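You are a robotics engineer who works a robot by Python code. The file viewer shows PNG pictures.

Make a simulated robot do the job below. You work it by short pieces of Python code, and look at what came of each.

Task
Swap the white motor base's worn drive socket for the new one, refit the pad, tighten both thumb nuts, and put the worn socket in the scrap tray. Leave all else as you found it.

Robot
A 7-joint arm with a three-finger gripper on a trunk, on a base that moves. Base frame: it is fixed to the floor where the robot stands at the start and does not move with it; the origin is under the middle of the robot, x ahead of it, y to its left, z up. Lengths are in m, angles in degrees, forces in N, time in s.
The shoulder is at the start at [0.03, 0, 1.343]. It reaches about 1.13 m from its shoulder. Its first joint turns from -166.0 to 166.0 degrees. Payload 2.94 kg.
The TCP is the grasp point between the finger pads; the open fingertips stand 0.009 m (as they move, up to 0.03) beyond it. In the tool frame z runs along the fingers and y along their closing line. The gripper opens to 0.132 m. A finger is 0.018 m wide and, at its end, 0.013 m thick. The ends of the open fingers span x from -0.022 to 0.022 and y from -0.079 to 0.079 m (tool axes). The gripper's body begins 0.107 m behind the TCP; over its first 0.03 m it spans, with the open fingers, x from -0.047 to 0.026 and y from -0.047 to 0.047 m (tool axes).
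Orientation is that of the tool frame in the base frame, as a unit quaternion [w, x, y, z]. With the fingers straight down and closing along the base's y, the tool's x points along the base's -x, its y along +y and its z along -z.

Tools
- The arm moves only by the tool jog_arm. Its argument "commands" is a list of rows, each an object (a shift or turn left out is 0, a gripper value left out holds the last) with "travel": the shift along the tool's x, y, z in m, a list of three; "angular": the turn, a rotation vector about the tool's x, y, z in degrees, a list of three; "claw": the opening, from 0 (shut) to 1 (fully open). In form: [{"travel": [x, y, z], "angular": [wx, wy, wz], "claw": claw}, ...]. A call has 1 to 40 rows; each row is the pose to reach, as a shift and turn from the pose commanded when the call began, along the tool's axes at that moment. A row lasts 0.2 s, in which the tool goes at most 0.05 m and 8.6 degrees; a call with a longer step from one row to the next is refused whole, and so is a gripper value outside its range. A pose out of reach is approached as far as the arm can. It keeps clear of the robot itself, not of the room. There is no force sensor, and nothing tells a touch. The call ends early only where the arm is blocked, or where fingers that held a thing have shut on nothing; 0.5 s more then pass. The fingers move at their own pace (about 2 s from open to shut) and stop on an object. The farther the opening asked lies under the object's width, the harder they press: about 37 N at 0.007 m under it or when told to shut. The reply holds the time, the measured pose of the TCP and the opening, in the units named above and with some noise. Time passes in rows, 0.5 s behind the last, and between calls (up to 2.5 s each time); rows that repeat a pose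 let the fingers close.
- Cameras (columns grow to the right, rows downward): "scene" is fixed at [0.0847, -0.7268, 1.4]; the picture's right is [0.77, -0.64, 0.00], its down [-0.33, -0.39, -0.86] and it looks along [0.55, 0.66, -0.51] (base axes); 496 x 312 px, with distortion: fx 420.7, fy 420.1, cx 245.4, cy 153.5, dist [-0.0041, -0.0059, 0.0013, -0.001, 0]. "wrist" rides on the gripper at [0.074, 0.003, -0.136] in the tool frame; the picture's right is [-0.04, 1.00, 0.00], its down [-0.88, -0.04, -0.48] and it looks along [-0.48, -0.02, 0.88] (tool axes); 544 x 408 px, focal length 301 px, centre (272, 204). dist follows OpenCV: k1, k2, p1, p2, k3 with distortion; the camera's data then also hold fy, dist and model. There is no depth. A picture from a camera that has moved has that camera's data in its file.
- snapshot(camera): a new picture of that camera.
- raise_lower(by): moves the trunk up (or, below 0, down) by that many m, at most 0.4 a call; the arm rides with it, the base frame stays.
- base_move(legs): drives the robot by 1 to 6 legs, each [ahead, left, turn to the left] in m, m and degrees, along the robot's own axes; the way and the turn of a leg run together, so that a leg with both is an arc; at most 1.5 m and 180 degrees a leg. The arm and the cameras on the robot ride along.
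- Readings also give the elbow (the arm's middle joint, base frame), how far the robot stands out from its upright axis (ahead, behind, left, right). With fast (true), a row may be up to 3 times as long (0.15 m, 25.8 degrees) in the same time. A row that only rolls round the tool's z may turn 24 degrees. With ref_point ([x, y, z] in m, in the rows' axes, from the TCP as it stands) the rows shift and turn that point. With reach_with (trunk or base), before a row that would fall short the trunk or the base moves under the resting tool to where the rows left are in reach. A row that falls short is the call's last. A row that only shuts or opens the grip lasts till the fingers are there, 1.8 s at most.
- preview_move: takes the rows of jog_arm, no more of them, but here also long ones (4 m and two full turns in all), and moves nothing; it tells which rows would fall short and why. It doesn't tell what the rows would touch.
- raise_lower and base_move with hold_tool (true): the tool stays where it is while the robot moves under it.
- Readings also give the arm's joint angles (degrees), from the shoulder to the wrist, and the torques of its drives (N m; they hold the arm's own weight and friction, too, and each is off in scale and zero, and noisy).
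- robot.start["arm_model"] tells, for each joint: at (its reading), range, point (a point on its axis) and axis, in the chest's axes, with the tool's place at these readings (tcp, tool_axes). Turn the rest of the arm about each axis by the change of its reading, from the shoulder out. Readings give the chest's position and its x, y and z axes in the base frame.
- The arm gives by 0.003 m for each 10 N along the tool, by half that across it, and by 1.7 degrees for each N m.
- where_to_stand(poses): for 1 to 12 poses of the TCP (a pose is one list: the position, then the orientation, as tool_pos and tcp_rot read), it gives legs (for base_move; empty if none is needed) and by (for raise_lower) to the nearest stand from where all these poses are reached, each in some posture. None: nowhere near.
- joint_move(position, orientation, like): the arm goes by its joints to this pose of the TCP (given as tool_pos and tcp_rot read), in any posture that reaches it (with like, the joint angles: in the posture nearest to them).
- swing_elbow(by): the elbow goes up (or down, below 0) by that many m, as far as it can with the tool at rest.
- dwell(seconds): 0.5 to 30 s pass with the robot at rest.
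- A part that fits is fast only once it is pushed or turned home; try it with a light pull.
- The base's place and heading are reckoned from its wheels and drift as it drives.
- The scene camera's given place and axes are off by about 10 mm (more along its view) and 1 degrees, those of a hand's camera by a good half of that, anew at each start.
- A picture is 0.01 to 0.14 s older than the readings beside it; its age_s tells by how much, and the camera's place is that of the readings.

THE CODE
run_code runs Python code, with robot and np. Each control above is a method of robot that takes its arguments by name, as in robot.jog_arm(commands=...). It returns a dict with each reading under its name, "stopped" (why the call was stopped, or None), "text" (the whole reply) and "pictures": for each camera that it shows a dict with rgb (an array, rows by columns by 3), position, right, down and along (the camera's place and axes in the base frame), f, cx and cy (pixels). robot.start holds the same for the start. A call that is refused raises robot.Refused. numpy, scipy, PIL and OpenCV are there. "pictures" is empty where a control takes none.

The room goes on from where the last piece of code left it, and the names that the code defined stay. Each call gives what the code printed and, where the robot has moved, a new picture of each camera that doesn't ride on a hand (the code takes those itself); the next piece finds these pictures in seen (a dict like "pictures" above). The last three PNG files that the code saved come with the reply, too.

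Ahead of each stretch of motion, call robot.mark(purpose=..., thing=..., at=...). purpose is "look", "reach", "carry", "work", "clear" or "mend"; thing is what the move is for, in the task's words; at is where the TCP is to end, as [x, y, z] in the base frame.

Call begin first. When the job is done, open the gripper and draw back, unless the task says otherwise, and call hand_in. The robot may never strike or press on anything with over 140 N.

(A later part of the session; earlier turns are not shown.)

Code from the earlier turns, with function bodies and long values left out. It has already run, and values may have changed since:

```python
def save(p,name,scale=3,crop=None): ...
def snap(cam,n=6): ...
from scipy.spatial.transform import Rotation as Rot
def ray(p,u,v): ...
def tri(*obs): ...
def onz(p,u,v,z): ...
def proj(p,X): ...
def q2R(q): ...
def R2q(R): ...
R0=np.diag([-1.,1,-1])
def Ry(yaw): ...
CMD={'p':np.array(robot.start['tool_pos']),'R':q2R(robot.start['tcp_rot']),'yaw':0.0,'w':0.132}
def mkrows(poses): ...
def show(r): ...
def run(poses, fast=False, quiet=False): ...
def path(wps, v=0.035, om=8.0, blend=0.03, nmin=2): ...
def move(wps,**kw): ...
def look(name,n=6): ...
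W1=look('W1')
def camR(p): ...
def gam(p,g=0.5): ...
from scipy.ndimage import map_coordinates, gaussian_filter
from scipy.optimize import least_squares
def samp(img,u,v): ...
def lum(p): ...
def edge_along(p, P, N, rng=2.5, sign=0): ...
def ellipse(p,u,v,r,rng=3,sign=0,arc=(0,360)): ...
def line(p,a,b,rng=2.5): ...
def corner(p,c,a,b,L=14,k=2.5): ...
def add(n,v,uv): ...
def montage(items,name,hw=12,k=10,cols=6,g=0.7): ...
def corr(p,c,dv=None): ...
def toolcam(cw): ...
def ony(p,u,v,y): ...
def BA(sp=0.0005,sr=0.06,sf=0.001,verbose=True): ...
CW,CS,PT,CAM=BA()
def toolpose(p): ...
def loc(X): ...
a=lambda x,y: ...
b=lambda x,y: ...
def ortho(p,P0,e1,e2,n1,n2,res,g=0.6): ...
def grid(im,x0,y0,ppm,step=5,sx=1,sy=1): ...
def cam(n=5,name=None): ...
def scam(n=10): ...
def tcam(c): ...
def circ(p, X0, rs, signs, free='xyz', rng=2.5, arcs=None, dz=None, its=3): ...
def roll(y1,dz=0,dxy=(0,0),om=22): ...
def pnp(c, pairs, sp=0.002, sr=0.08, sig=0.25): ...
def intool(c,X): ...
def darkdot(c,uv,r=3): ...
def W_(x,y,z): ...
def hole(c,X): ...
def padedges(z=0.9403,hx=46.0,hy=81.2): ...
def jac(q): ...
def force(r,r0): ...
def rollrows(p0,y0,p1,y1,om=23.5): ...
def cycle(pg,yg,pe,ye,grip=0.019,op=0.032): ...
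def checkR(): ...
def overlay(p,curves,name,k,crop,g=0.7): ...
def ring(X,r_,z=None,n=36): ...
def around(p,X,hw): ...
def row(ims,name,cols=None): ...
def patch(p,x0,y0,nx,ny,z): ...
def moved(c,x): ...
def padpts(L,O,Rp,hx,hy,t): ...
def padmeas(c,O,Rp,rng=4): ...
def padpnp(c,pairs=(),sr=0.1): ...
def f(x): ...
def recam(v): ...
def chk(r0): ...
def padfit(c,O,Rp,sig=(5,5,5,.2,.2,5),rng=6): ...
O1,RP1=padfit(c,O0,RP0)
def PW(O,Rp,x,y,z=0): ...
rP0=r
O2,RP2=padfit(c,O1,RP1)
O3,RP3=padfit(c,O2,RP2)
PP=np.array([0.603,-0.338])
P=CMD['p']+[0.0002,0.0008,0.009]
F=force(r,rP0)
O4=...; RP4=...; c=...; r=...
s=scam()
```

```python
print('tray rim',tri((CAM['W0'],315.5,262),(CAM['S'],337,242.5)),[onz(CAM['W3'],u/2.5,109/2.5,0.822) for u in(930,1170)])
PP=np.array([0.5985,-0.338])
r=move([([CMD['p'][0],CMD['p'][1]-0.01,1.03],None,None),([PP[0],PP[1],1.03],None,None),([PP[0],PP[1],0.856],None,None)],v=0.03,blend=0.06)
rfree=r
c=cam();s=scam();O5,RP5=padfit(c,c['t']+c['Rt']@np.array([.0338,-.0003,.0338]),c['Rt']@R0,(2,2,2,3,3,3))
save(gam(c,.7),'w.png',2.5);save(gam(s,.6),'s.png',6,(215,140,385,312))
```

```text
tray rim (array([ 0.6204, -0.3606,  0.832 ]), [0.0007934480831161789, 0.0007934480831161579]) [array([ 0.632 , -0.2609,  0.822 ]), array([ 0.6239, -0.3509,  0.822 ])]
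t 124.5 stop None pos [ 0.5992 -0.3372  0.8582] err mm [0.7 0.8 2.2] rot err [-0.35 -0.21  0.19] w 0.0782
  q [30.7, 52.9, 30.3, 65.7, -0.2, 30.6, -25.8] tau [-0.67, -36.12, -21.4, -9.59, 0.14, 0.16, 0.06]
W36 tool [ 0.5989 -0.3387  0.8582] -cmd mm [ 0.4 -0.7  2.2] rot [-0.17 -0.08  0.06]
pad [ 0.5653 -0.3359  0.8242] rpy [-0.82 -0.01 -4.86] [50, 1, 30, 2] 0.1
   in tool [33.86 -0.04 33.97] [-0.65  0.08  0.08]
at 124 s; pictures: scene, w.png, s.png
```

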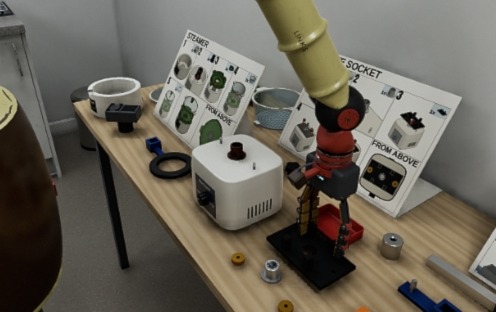

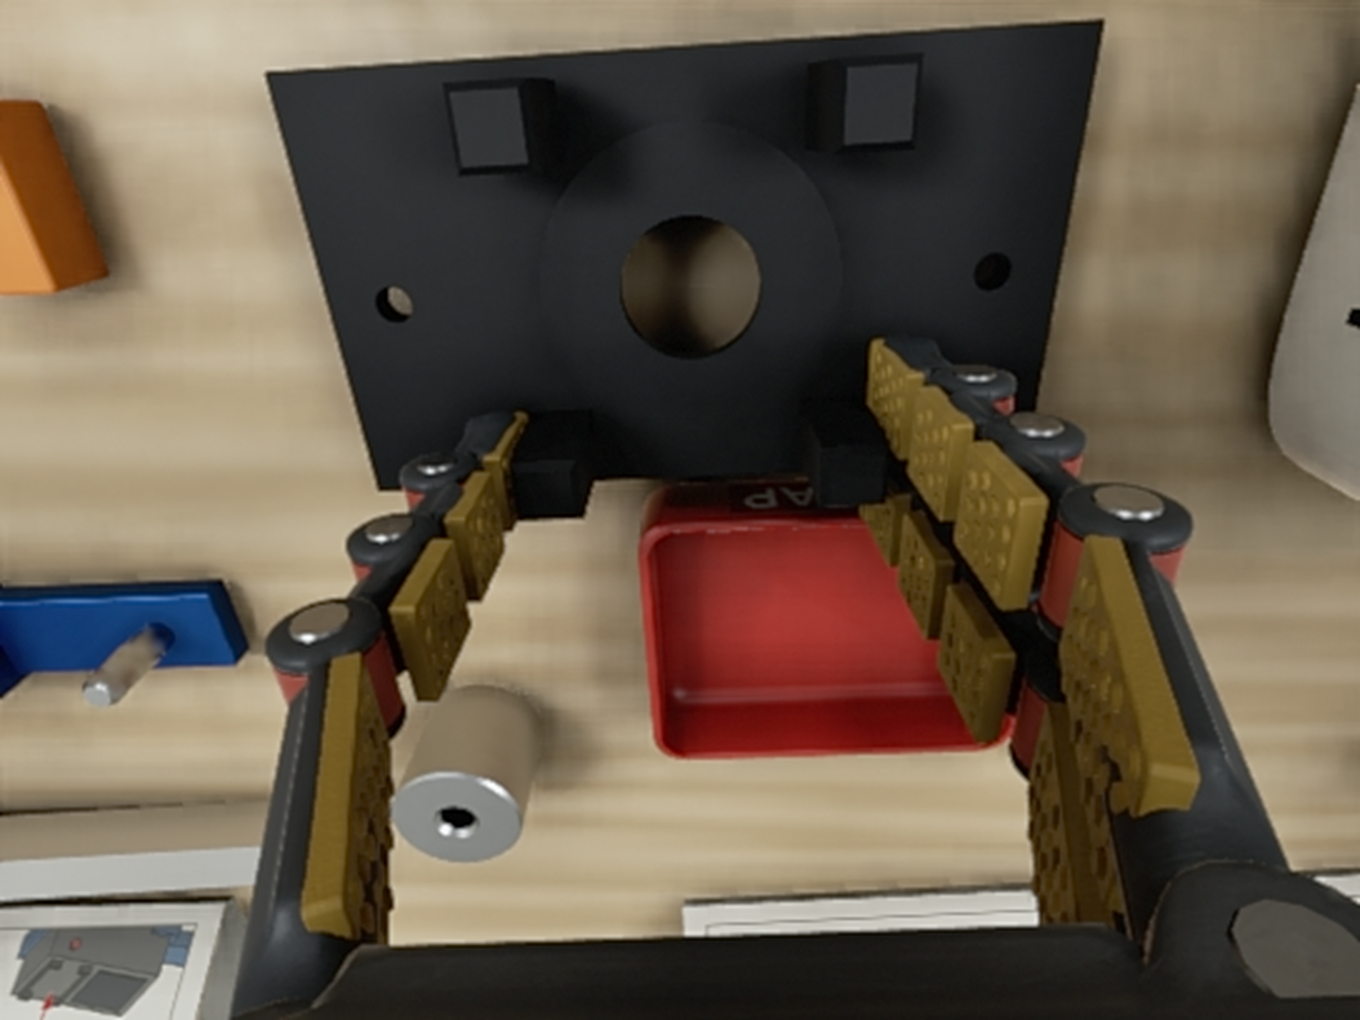

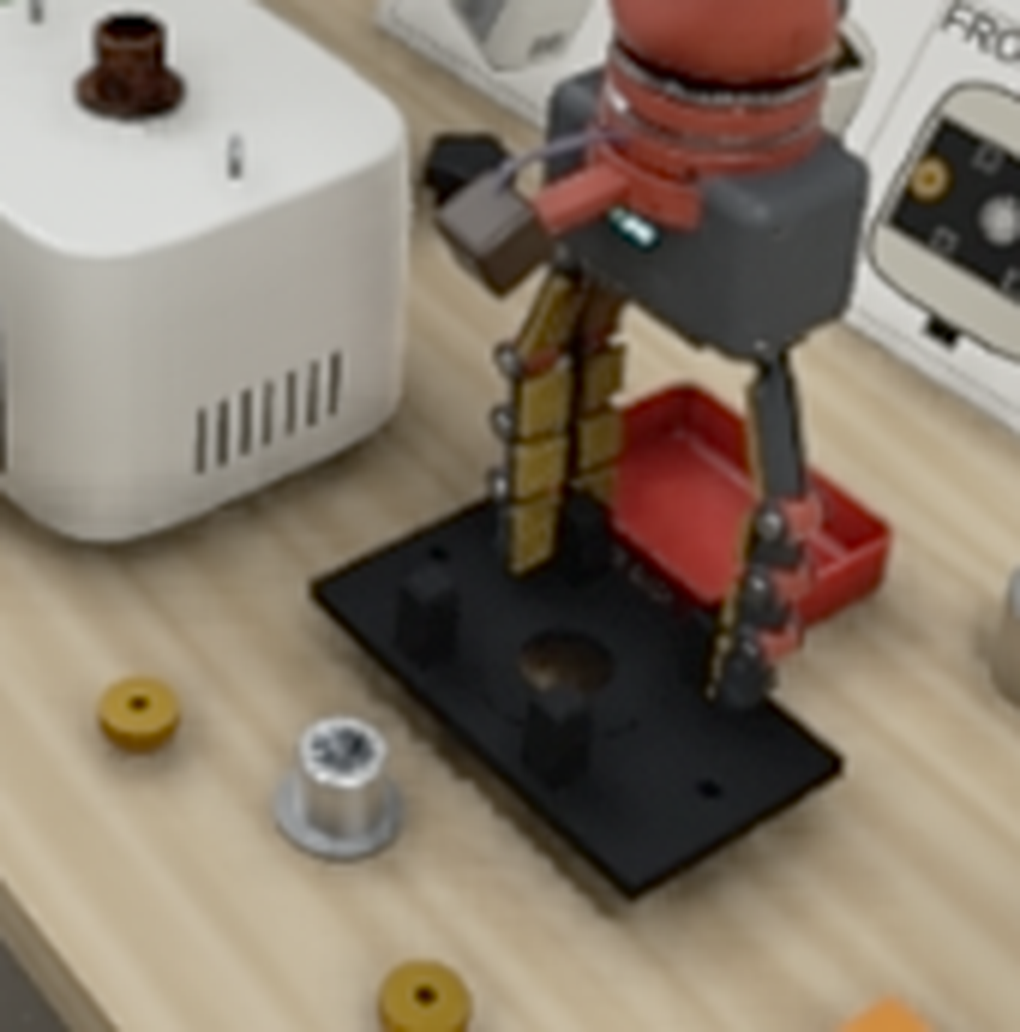

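```python
sB0=s
PP=np.array([0.5965,-0.338])
r=move([([PP[0],PP[1],0.8358],None,None)],v=0.008);print(force(r,rfree))
c=cam();s=scam();O5,RP5=padfit(c,c['t']+c['Rt']@np.array([.0338,-.0003,.0338]),c['Rt']@R0,(2,2,2,3,3,3))
save(gam(sB0,.7),'s.png',16,(205,125,270,180))
```

```text
t 125.8 stop None pos [ 0.5969 -0.3389  0.8394] err mm [ 0.4 -0.9  3.6] rot err [ 0.11 -0.    0.07] w 0.0782
  q [31.0, 55.1, 30.3, 64.3, 0.3, 30.1, -26.3] tau [-0.61, -35.58, -21.19, -9.54, -0.13, -0.03, 0.02]
[-0.2  0.9  1.4]
W37 tool [ 0.5969 -0.3395  0.8415] -cmd mm [ 0.4 -1.5  5.7] rot [ 0.21 -0.03 -0.06]
pad [ 0.5632 -0.3365  0.8071] rpy [-0.77 -0.01 -4.96] [45, 1, 30, 1] 0.1
   in tool [33.89 -0.05 34.38] [-0.98  0.    0.1 ]
at 126 s; pictures: scene, s.png
```

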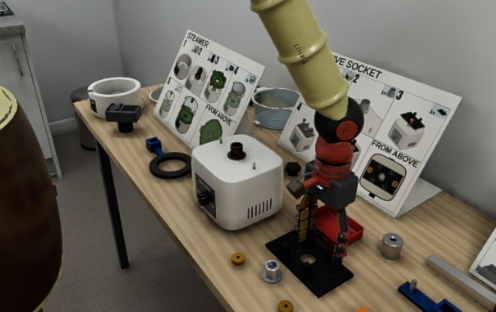

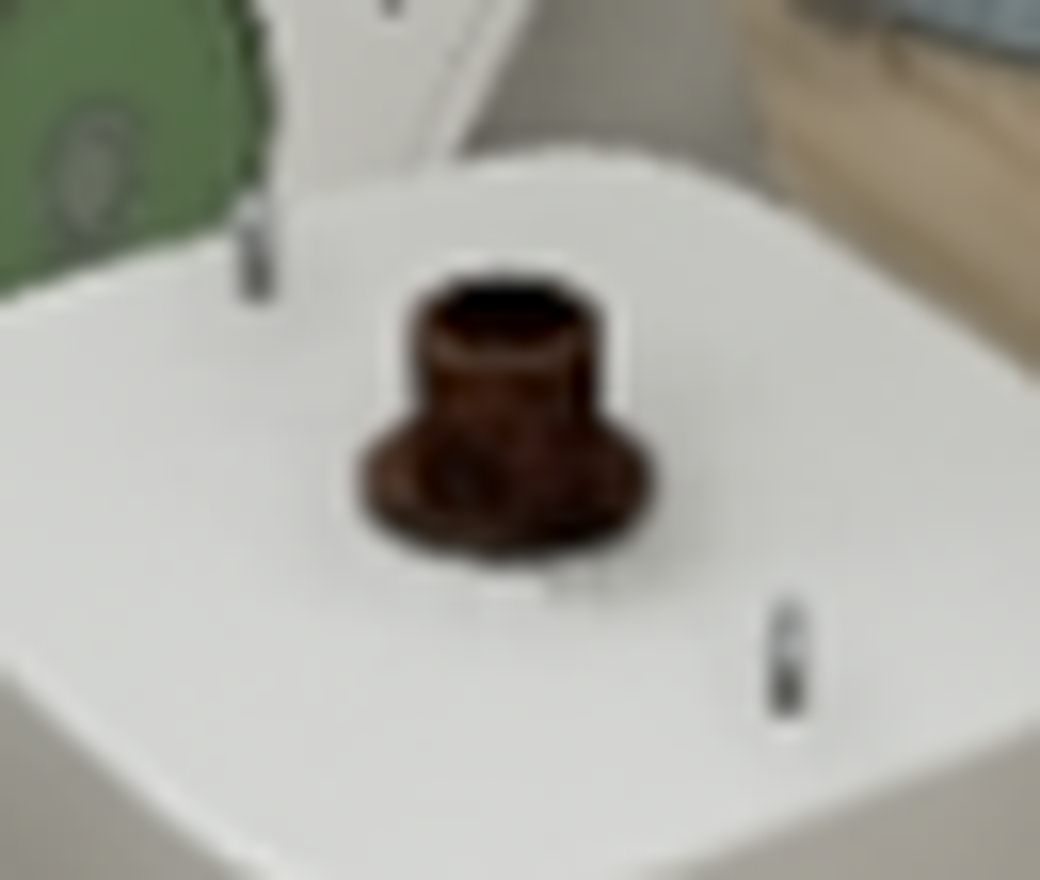

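```python
P=np.r_[PP,0.8345]
robot.mark(purpose='clear',thing='pad',at=P.tolist())
r=run([(P,-5,None),(P,-5,0.090)])
c=cam();OT,RPT=padfit(c,O5-[0,0,.002],RP1,(3,3,3,.2,.2,3));TP=dict(cmd=P.copy(),c=c)
SK=np.array([0.5676,-0.1027,0.9583])
robot.mark(purpose='reach',thing='worn drive socket',at=[SK[0],SK[1],0.971])
r=move([([PP[0],PP[1],0.90],None,0.090),([PP[0],PP[1],1.04],None,0.07),([SK[0]-.0005,SK[1]-.0005,1.04],None,0.046),([SK[0]-.0005,SK[1]-.0005,1.0],None,0.046)],v=0.035,blend=0.05)
c=cam();s=scam();cS0=c;sS0=s
save(gam(c,.8),'w.png',2.5)
```

```text
t 126.8 stop None pos [ 0.5964 -0.337   0.8374] err mm [-0.1  1.   2.9] rot err [0.12 0.11 0.07] w 0.09
  q [31.0, 55.3, 30.3, 64.2, 0.3, 30.1, -26.3] tau [-0.97, -35.5, -20.37, -8.53, -0.02, -0.08, 0.19]
W38 tool [ 0.5972 -0.3393  0.8381] -cmd mm [ 0.7 -1.3  3.6] rot [ 0.18  0.05 -0.01]
pad [ 0.5642 -0.3367  0.8066] rpy [ 0.06 -0.05 -4.92] [46, 1, 30, 1] 0.1
   in tool [33.11 -0.42 31.56] [-0.12 -0.11  0.09]
t 130.9 stop None pos [ 0.5662 -0.1019  1.0004] err mm [-0.9  1.3  0.4] rot err [-0.11  0.    0.19] w 0.0476
  q [10.9, 24.7, 36.6, 90.8, -0.1, 27.7, -5.8] tau [-0.24, -27.05, -19.49, -9.13, 0.14, -0.11, 0.1]
W39 tool [ 0.5678 -0.1035  1.0009] -cmd mm [ 0.7 -0.3  0.9] rot [-0.09  0.03  0.01]
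at 131 s; pictures: scene, w.png
```

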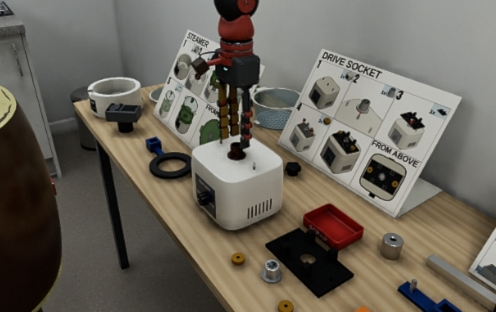

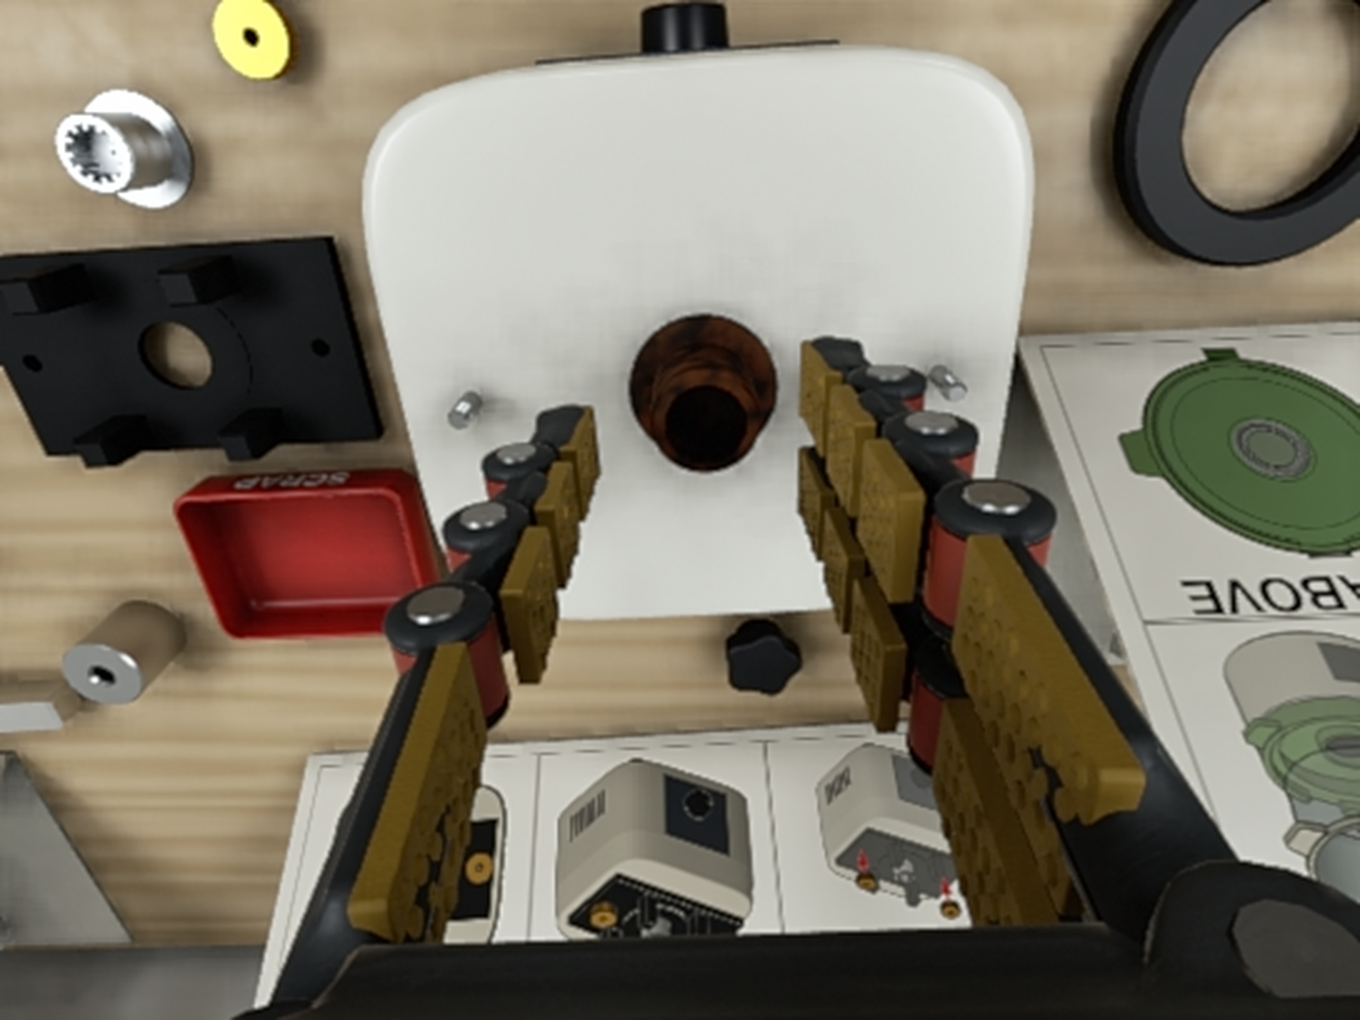

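```python
print(circ(c,SK,[.0145],[1],'xyr',arcs=[(-85,75)]))
print(circ(c,[SK[0],SK[1],0.9335],[.0215],[1],'xyr',arcs=[(55,295)]))
# stud tips from the views with the pad on, in the pad's frame
def bright(c,uv,r=4):
    t=np.arange(-r,r+.01,.1);U,V=np.meshgrid(uv[0]+t,uv[1]+t);Y=gaussian_filter(samp(lum(c),U,V)[...,0],14)
    k=np.unravel_index(Y.argmax(),Y.shape);return np.array([U[k],V[k]])
ims=[overlay(c,[ring(SK,.0145),ring(SK,.0215,0.9335)],None,8,around(c,SK-[0,0,.012],40),0.6)]
for y in(-66.35,66.35):
    X=PW(O2,RP2,0,y);ims.append(overlay(c,[ring(X,.003,0.9328,n=12),ring(X,.0023,0.947,n=12)],None,20,around(c,X,16),1))
ims.append(overlay(s,[ring(SK,.0145),ring(SK,.0215,0.9335)],None,16,around(s,SK-[0,0,.012],20),0.6))
row(ims,'a.png',2)
```

```text
(array([ 0.5694, -0.1017,  0.9583]), np.float64(-0.000446563020849936), 0.08827184110211124, 59)
(array([ 0.5692, -0.1017,  0.9335]), np.float64(-0.0004101724235295606), 0.11418514959700225, 60)
at 131 s; pictures: a.png
```

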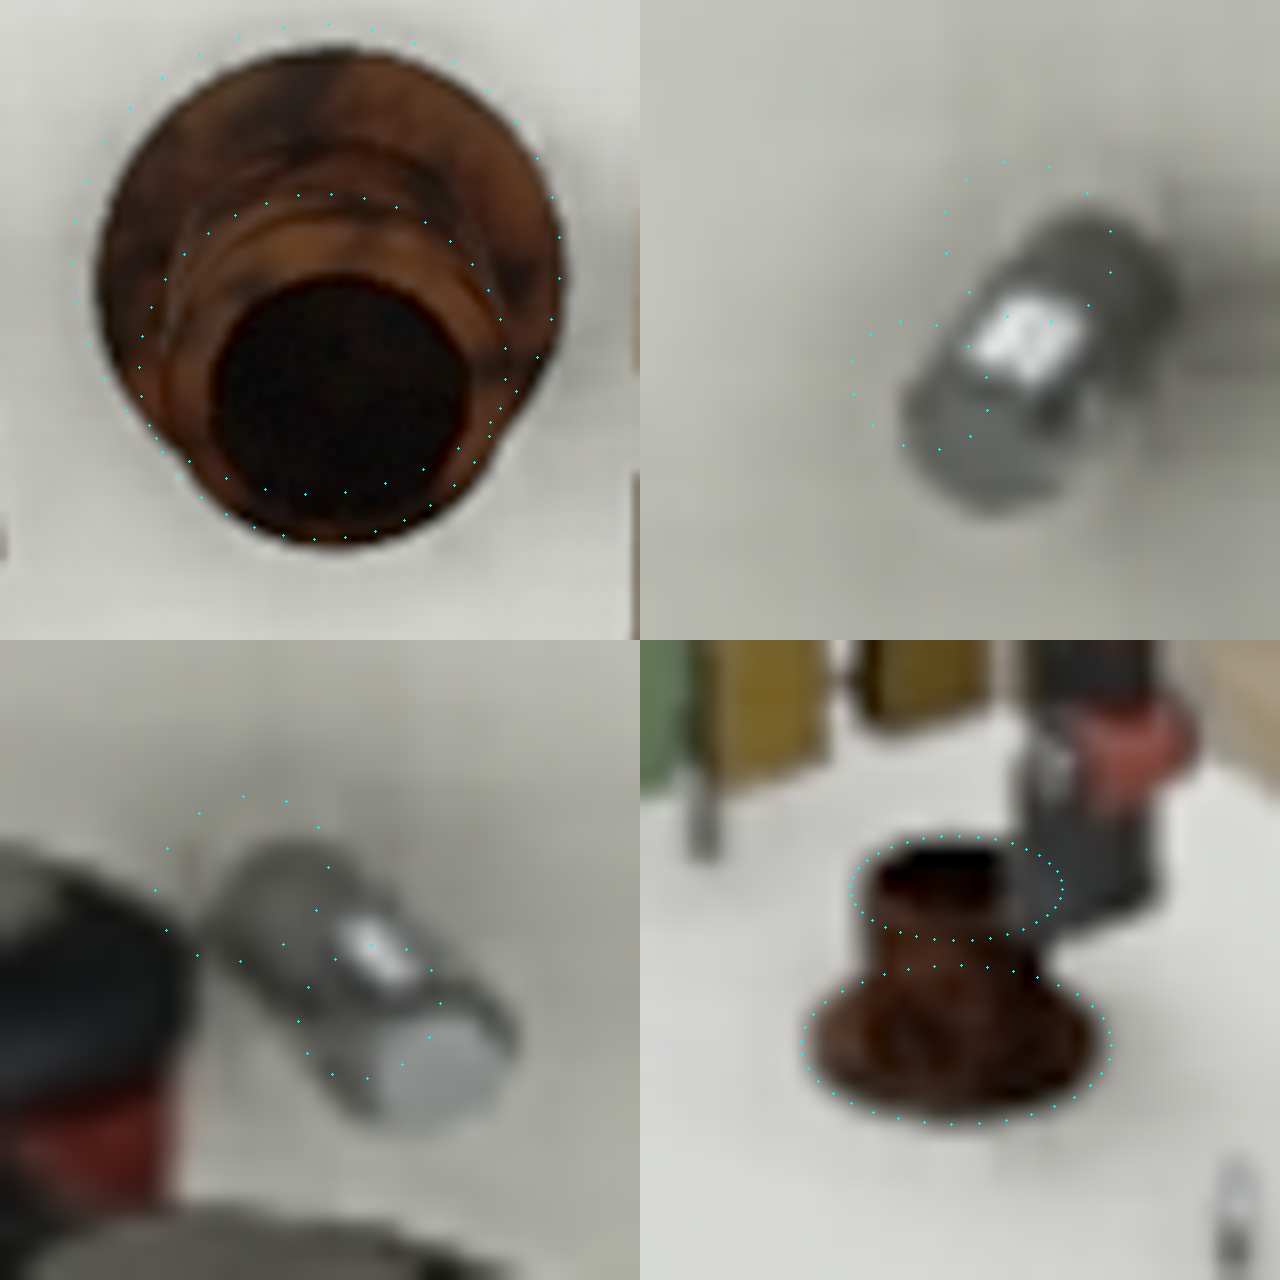

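```python
# outline of the motor base's top as a template, from the hover picture
SKc=np.array([0.5693,-0.1017,0.9583]);ZO=0.930
def outline_meas(c,X,Nw,rng):
    P=proj(c,X);Tn=np.gradient(P,axis=0);N=np.c_[Tn[:,1],-Tn[:,0]];N/=np.linalg.norm(N,axis=1)[:,None];N*=np.sign((N*(proj(c,X+Nw*.002)-P)).sum(1))[:,None]
    q=dict(c);q['Y']=np.asarray(c['rgb'],float)[...,2:3]
    off,st=edge_along(q,P,N,rng,-1);Q=P+N*off[:,None];i_=samp(np.asarray(c['rgb'],float),*(Q-3*N).T);o_=samp(np.asarray(c['rgb'],float),*(Q+3*N).T)
    ok=(st>10)&(i_[:,2]>120)&(i_[:,0]-i_[:,2]<22)&(o_[:,0]-o_[:,2]>22)&(o_[:,2]>45)&(P[:,0]>5)&(P[:,0]<539)&(P[:,1]>5)&(P[:,1]<360)
    return Q,N,ok
a=np.linspace(0,2*np.pi,240,endpoint=False);U=np.c_[np.cos(a),np.sin(a),0*a]@RP2.T
Oc=np.r_[SKc[:2],ZO];rr=np.arange(0.07,0.115,0.0003);rad=[]
for u in U:
    uv=proj(c,Oc+rr[:,None]*u);v=samp(np.asarray(c['rgb'],float),uv[:,0],uv[:,1]);wh=(v[:,2]>120)&(v[:,0]-v[:,2]<22)
    rad.append(rr[np.argmin(wh)])
from scipy.ndimage import median_filter
rad=np.array(rad);i=np.arange(240);sym=np.stack([rad,rad[-i%240],rad[(120-i)%240],rad[(120+i)%240]]);rs=np.sort(sym,0)[2]
Q,N,ok=outline_meas(c,Oc+rs[:,None]*U,U,4)
XO=np.array([onz(c,*q,ZO) for q in Q]);OUT=dict(X0=Oc+rs[:,None]*U-SKc+SK,X=XO-SKc+SK,ok=ok,U=U);print(ok.sum())
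def basepnp(c,sr=0.1):
    x=np.zeros(6)
    for it in range(2):
        Q,N,ok=outline_meas(moved(c,x),OUT['X0'],OUT['U'],7 if it==0 else 4);ok&=OUT['ok']
        f=lambda x:np.r_[((proj(moved(c,x),OUT['X'][ok])-Q[ok])*N[ok]).sum(1)/.5,x[:3]/.003,x[3:]/np.radians([sr,sr,.3])]
        s_=least_squares(f,x,x_scale=1e-3,loss='soft_l1');x=s_.x
    q=moved(c,x);print('base-pnp tool',q['t'],'-cmd',((q['t']-c['cmd']['p'])*1000).round(1),'drot',np.degrees(x[3:]).round(2),ok.sum(),np.median(np.abs(s_.fun[:-6]*.5)).round(2));return q
overlay(c,[XO[ok]],'a.png',3,(120,0,440,270))
q=basepnp(c);cS0q=q
P=CMD['p']+[0.0012,0.0014,-0.0300]
r=move([(P,None,0.037)],v=0.012);rS0=r
c=cam();q=basepnp(c);print(intool(q,SK));print(circ(q,SK,[.01405],[1],'xy',arcs=[(-60,55)]));cS1=q
save(gam(c,.8),'w.png',3,(100,0,460,300))
```

```text
138
base-pnp tool [ 0.5661 -0.1045  1.0009] -cmd [-1.  -1.3  0.9] drot [-0.  0.  0.] 138 0.01
t 132.4 stop None pos [ 0.5697 -0.102   0.9717] err mm [ 1.4 -0.2  1.7] rot err [-0.1   0.23  0.07] w 0.0385
  q [10.7, 27.8, 37.4, 88.9, -0.3, 25.7, -5.5] tau [-0.36, -28.17, -19.33, -7.97, 0.14, -0.15, 0.07]
W40 tool [ 0.5696 -0.102   0.9707] -cmd mm [ 1.3 -0.2  0.7] rot [-0.12  0.1   0.08]
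base-pnp tool [ 0.5675 -0.1031  0.9715] -cmd [-0.8 -1.3  1.5] drot [-0.   -0.22 -0.2 ] 104 0.37
[-0.0151  0.3826 13.241 ]
(array([ 0.5671, -0.1026,  0.9583]), np.float64(0.0), 0.09407553238022771, 60)
at 132 s; pictures: scene, a.png, w.png
```

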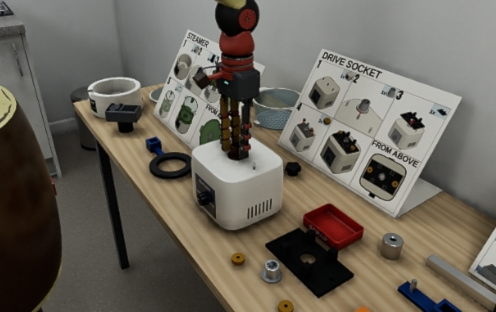

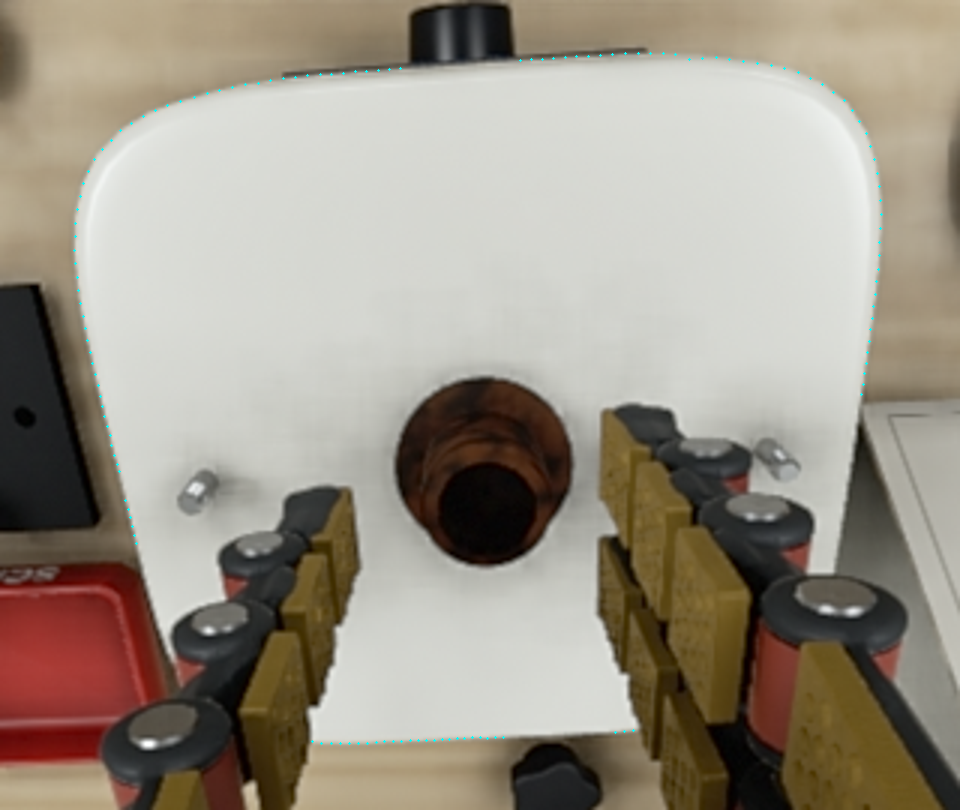

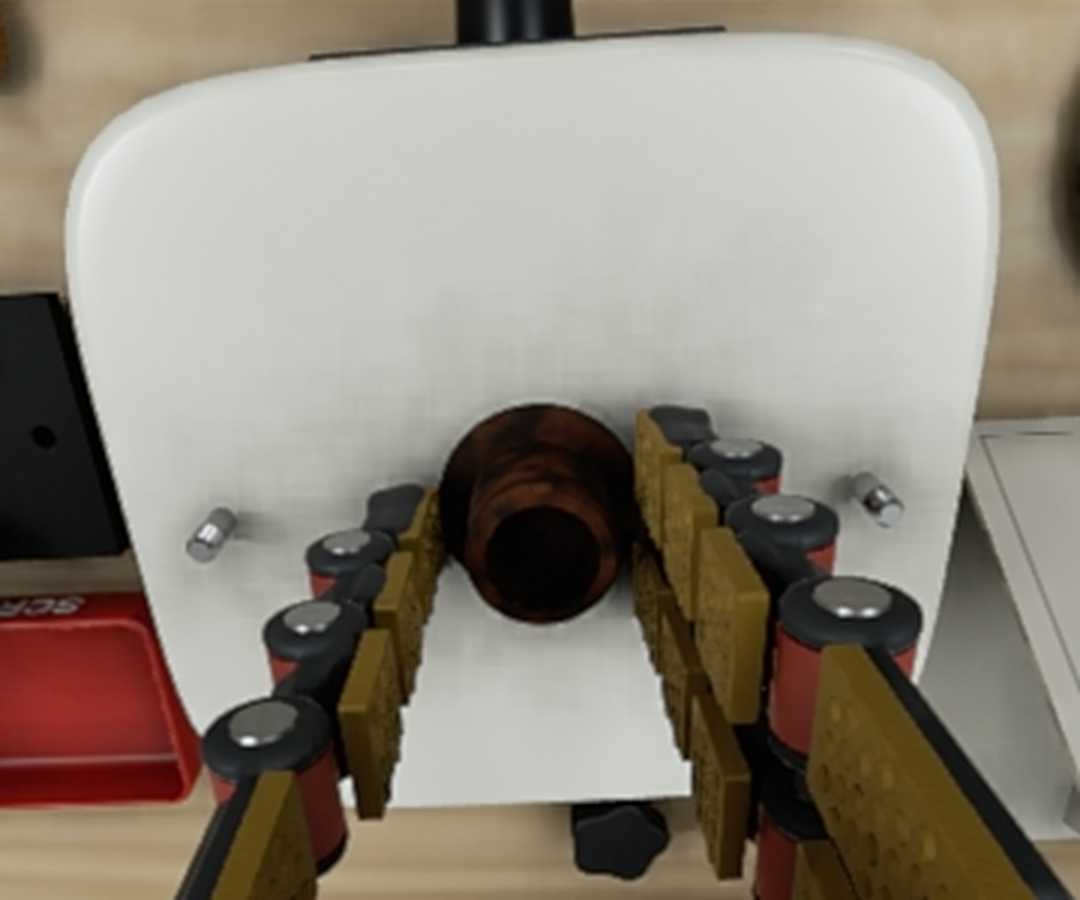

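```python
P=CMD['p'].copy()
robot.mark(purpose='work',thing='worn drive socket',at=[SK[0],SK[1],1.0])
r=run([(P,-5,0.020),(P,-5,0.020)]);print(force(r,rS0))
c=cam();cS2=basepnp(c);SG=P.copy()
r=move([(P+[0,0,0.005],None,None)],v=0.003);F=force(r,rS0);print(F)
c=cam();q=basepnp(c);s=scam();cS3=q
save(gam(c,.8),'w.png',3,(100,0,460,300));save(gam(s,.8),'s.png',8,(185,110,295,240))
```

```text
t 134.6 stop None pos [ 0.5696 -0.102   0.9713] err mm [ 1.3 -0.2  1.3] rot err [ 0.1  -0.35 -0.04] w 0.0268
  q [10.8, 28.4, 36.1, 90.3, 0.1, 24.7, -5.8] tau [-0.16, -30.24, -20.51, -8.57, 0.09, 0.08, 0.07]
[ 0.8  0.2 -4.2]
W41 tool [ 0.5692 -0.1018  0.9722] -cmd mm [0.9 0.  2.2] rot [-0.02 -0.26 -0.06]
base-pnp tool [ 0.5676 -0.1031  0.9712] -cmd [-0.7 -1.3  1.2] drot [-0.01 -0.2  -0.13] 99 0.27
t 135.6 stop None pos [ 0.5675 -0.1006  0.9736] err mm [-0.8  1.2 -1.4] rot err [-0.02 -0.57  0.07] w 0.0268
  q [10.9, 27.7, 36.3, 90.9, 0.4, 24.1, -6.1] tau [-0.51, -31.09, -21.62, -7.86, -0.19, 1.12, 0.15]
[  4.3  -0.  -10.5]
W42 tool [ 0.5672 -0.1027  0.9729] -cmd mm [-1.1 -0.9 -2.1] rot [ 0.05 -0.7  -0.05]
base-pnp tool [ 0.5675 -0.1032  0.9732] -cmd [-0.8 -1.4 -1.8] drot [-0.01 -0.04 -0.12] 100 0.17
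at 136 s; pictures: scene, w.png, s.png
```

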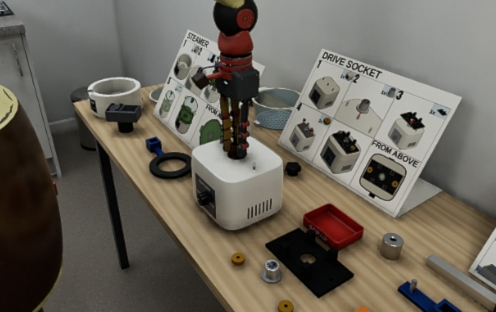

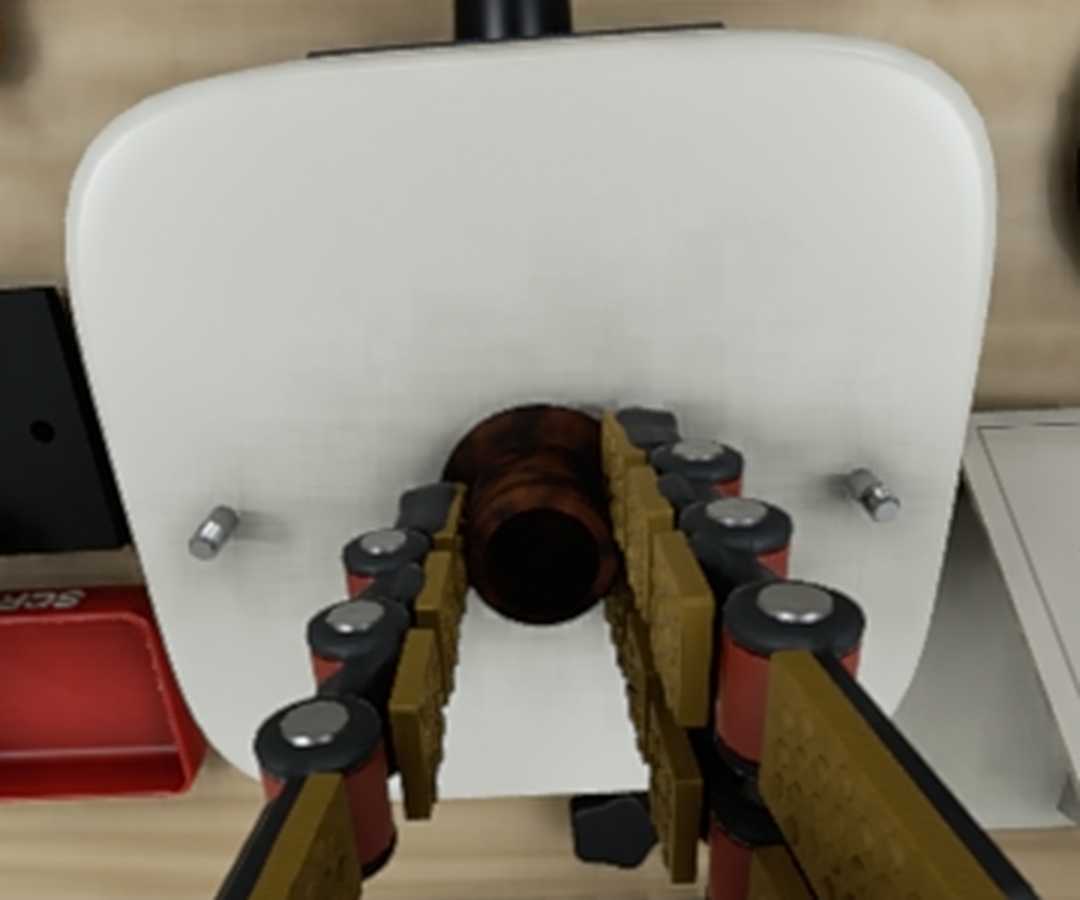

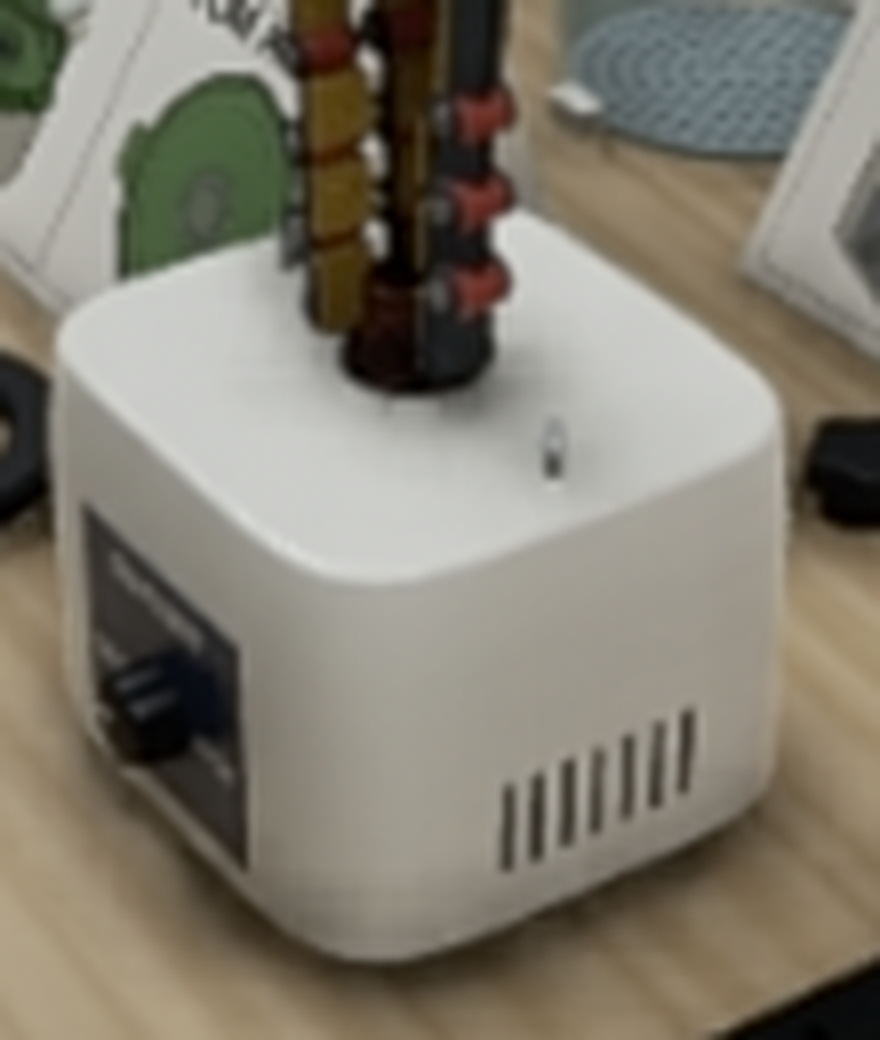

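```python
P=CMD['p']+[0.0006,0,0]
zs=[.002,.005,.008,.012,.016,.021,.027,.036,.048,.058,.064]
r=run([(P+[0,0,z],-5,None) for z in zs]);print(force(r,rS0))
c=cam();q=basepnp(c);s=scam();cS4=q;sS4=s
save(gam(c,.8),'w.png',3,(100,0,460,300));save(gam(s,.8),'s.png',8,(185,90,295,240));save(gam(c,1),'a.png',20,(260,115,300,150))
```

```text
t 138.2 stop None pos [ 0.5681 -0.1018  1.0412] err mm [-0.8  0.   2.2] rot err [-0.01 -0.23 -0.04] w 0.0268
  q [10.8, 21.6, 33.5, 93.5, 0.1, 30.7, -5.9] tau [-0.14, -27.41, -20.2, -9.14, 0.0, -0.08, 0.11]
[-0.1  0.7 -1.7]
W43 tool [ 0.57   -0.101   1.0421] -cmd mm [1.1 0.8 3.1] rot [ 0.02 -0.37 -0.07]
base-pnp tool [ 0.5678 -0.1037  1.0425] -cmd [-1.1 -1.9  3.5] drot [0.   0.03 0.05] 124 0.11
at 138 s; pictures: scene, w.png, s.png, a.png
```

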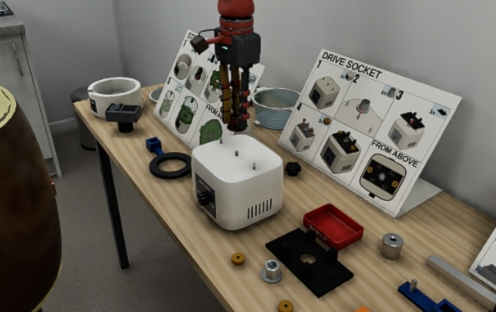

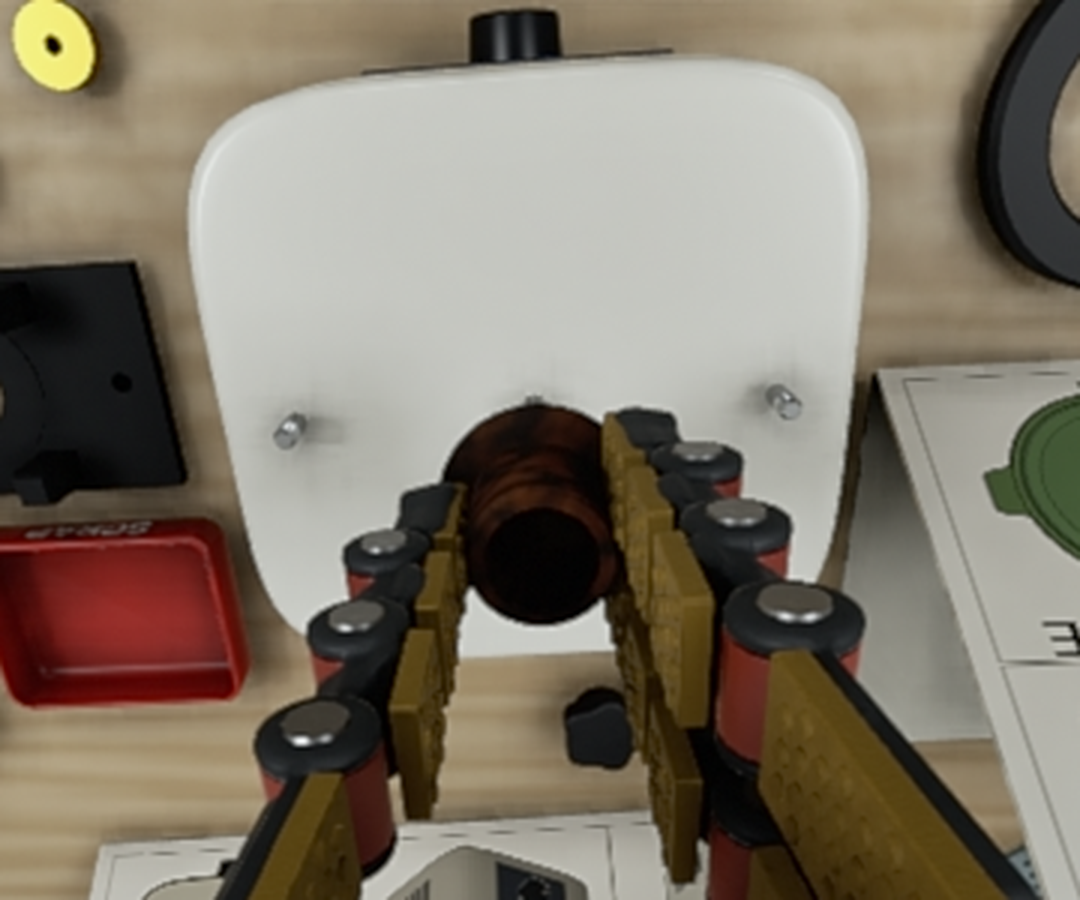

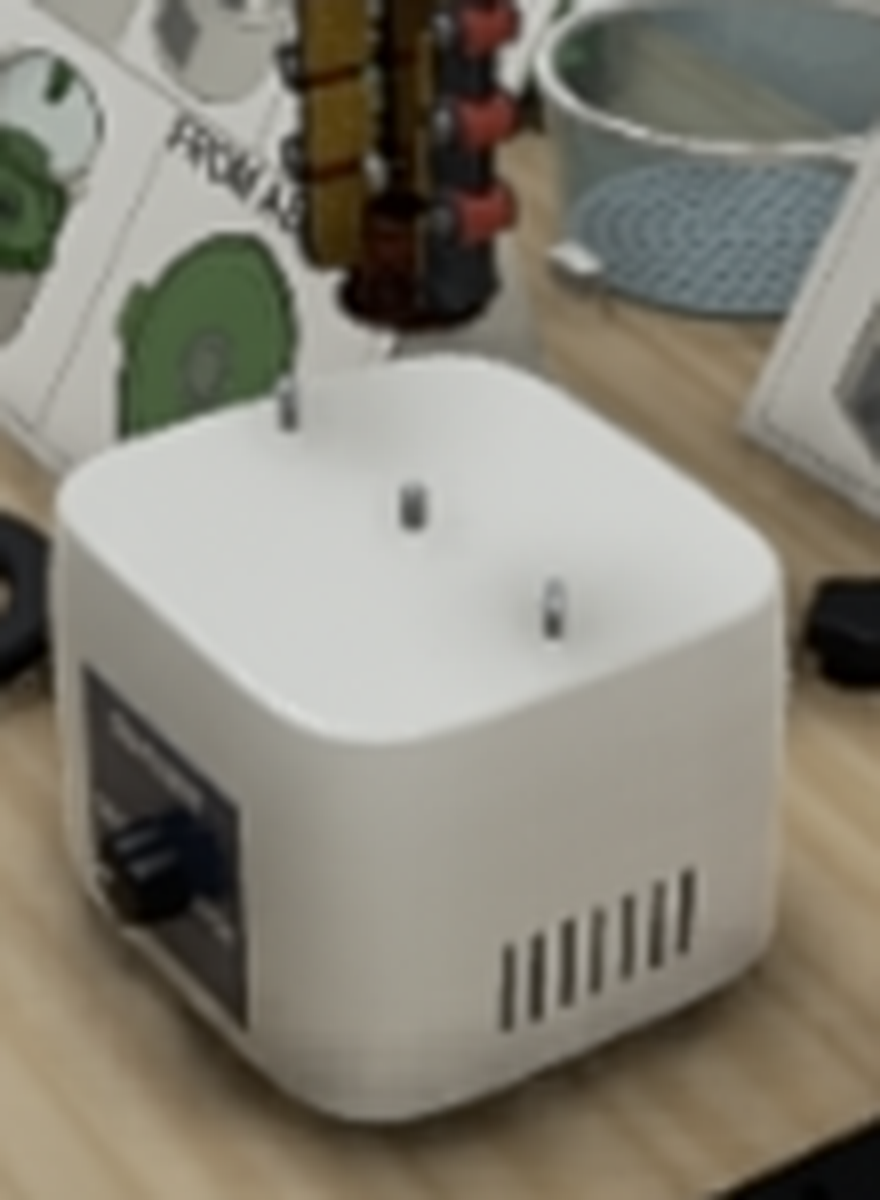

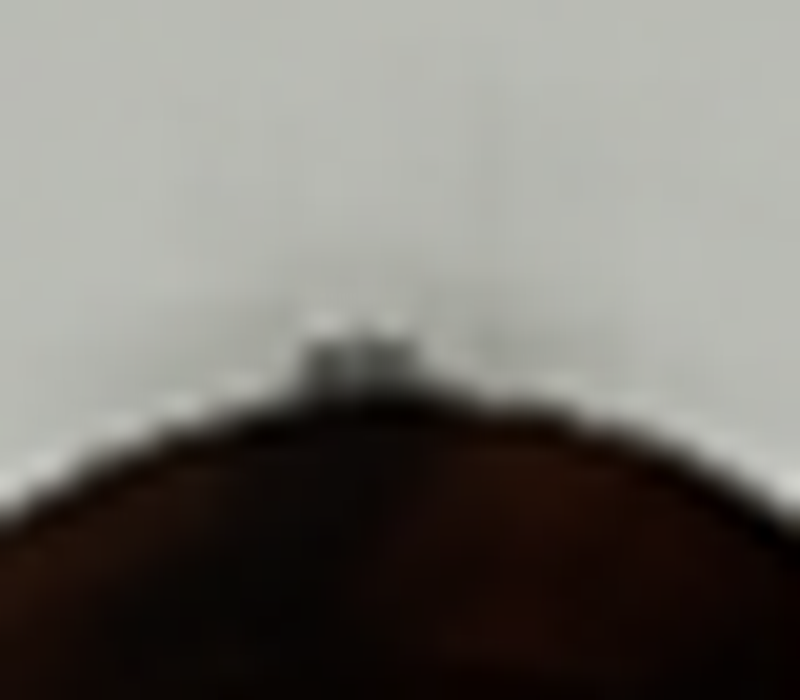

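```python
tc=[onz(cS0q,u/2.5,v/2.5,0.821) for u,v in((175,497),(420,485),(226,638))];print(tc)
TY=np.array([0.668,-0.309])
robot.mark(purpose='carry',thing='worn drive socket',at=[TY[0],TY[1],0.84])
r=move([([0.600,-0.150,1.015],None,None)],v=0.03)
c=cam(10);q=basepnp(c);cS5=q
SH=np.r_[SK[:2],0.9328]
def square(X,a,yaw,z,n=3):
    R=Rot.from_euler('z',yaw,degrees=True).as_matrix();t=np.linspace(-1,1,n)[:-1]
    L=np.concatenate([np.c_[t,-1+0*t],np.c_[1+0*t,t],np.c_[-t,1+0*t],np.c_[-1+0*t,-t]])*a/2
    return np.r_[X[:2],z]+np.c_[L,0*L[:,0]]@R.T
row([overlay(q,[square(SH,.0064,-4.8,.9328,2),square(SH,.0064,-4.8,.943,2)],None,24,around(q,SH+[0,0,.005],14),1),overlay(W1,[],None,14,(432,336,480,384),1)],'a.png')
save(gam(c,.8),'w.png',2.5)
```

```text
[array([ 0.6245, -0.3587,  0.821 ]), array([ 0.6345, -0.242 ,  0.821 ]), array([ 0.707, -0.37 ,  0.821])]
t 140.2 stop None pos [ 0.5998 -0.1478  1.0174] err mm [-0.2  2.2  2.4] rot err [-0.01 -0.23 -0.04] w 0.0268
  q [14.5, 28.3, 32.2, 86.6, 0.2, 32.3, -9.7] tau [-0.01, -29.42, -20.45, -9.58, 0.08, -0.15, 0.06]
W44 tool [ 0.6003 -0.1472  1.0172] -cmd mm [0.3 2.8 2.2] rot [-0.08 -0.34 -0.06]
base-pnp tool [ 0.6006 -0.1485  1.0183] -cmd [0.6 1.5 3.3] drot [-0.    0.02  0.18] 38 0.13
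at 140 s; pictures: scene, a.png, w.png
```

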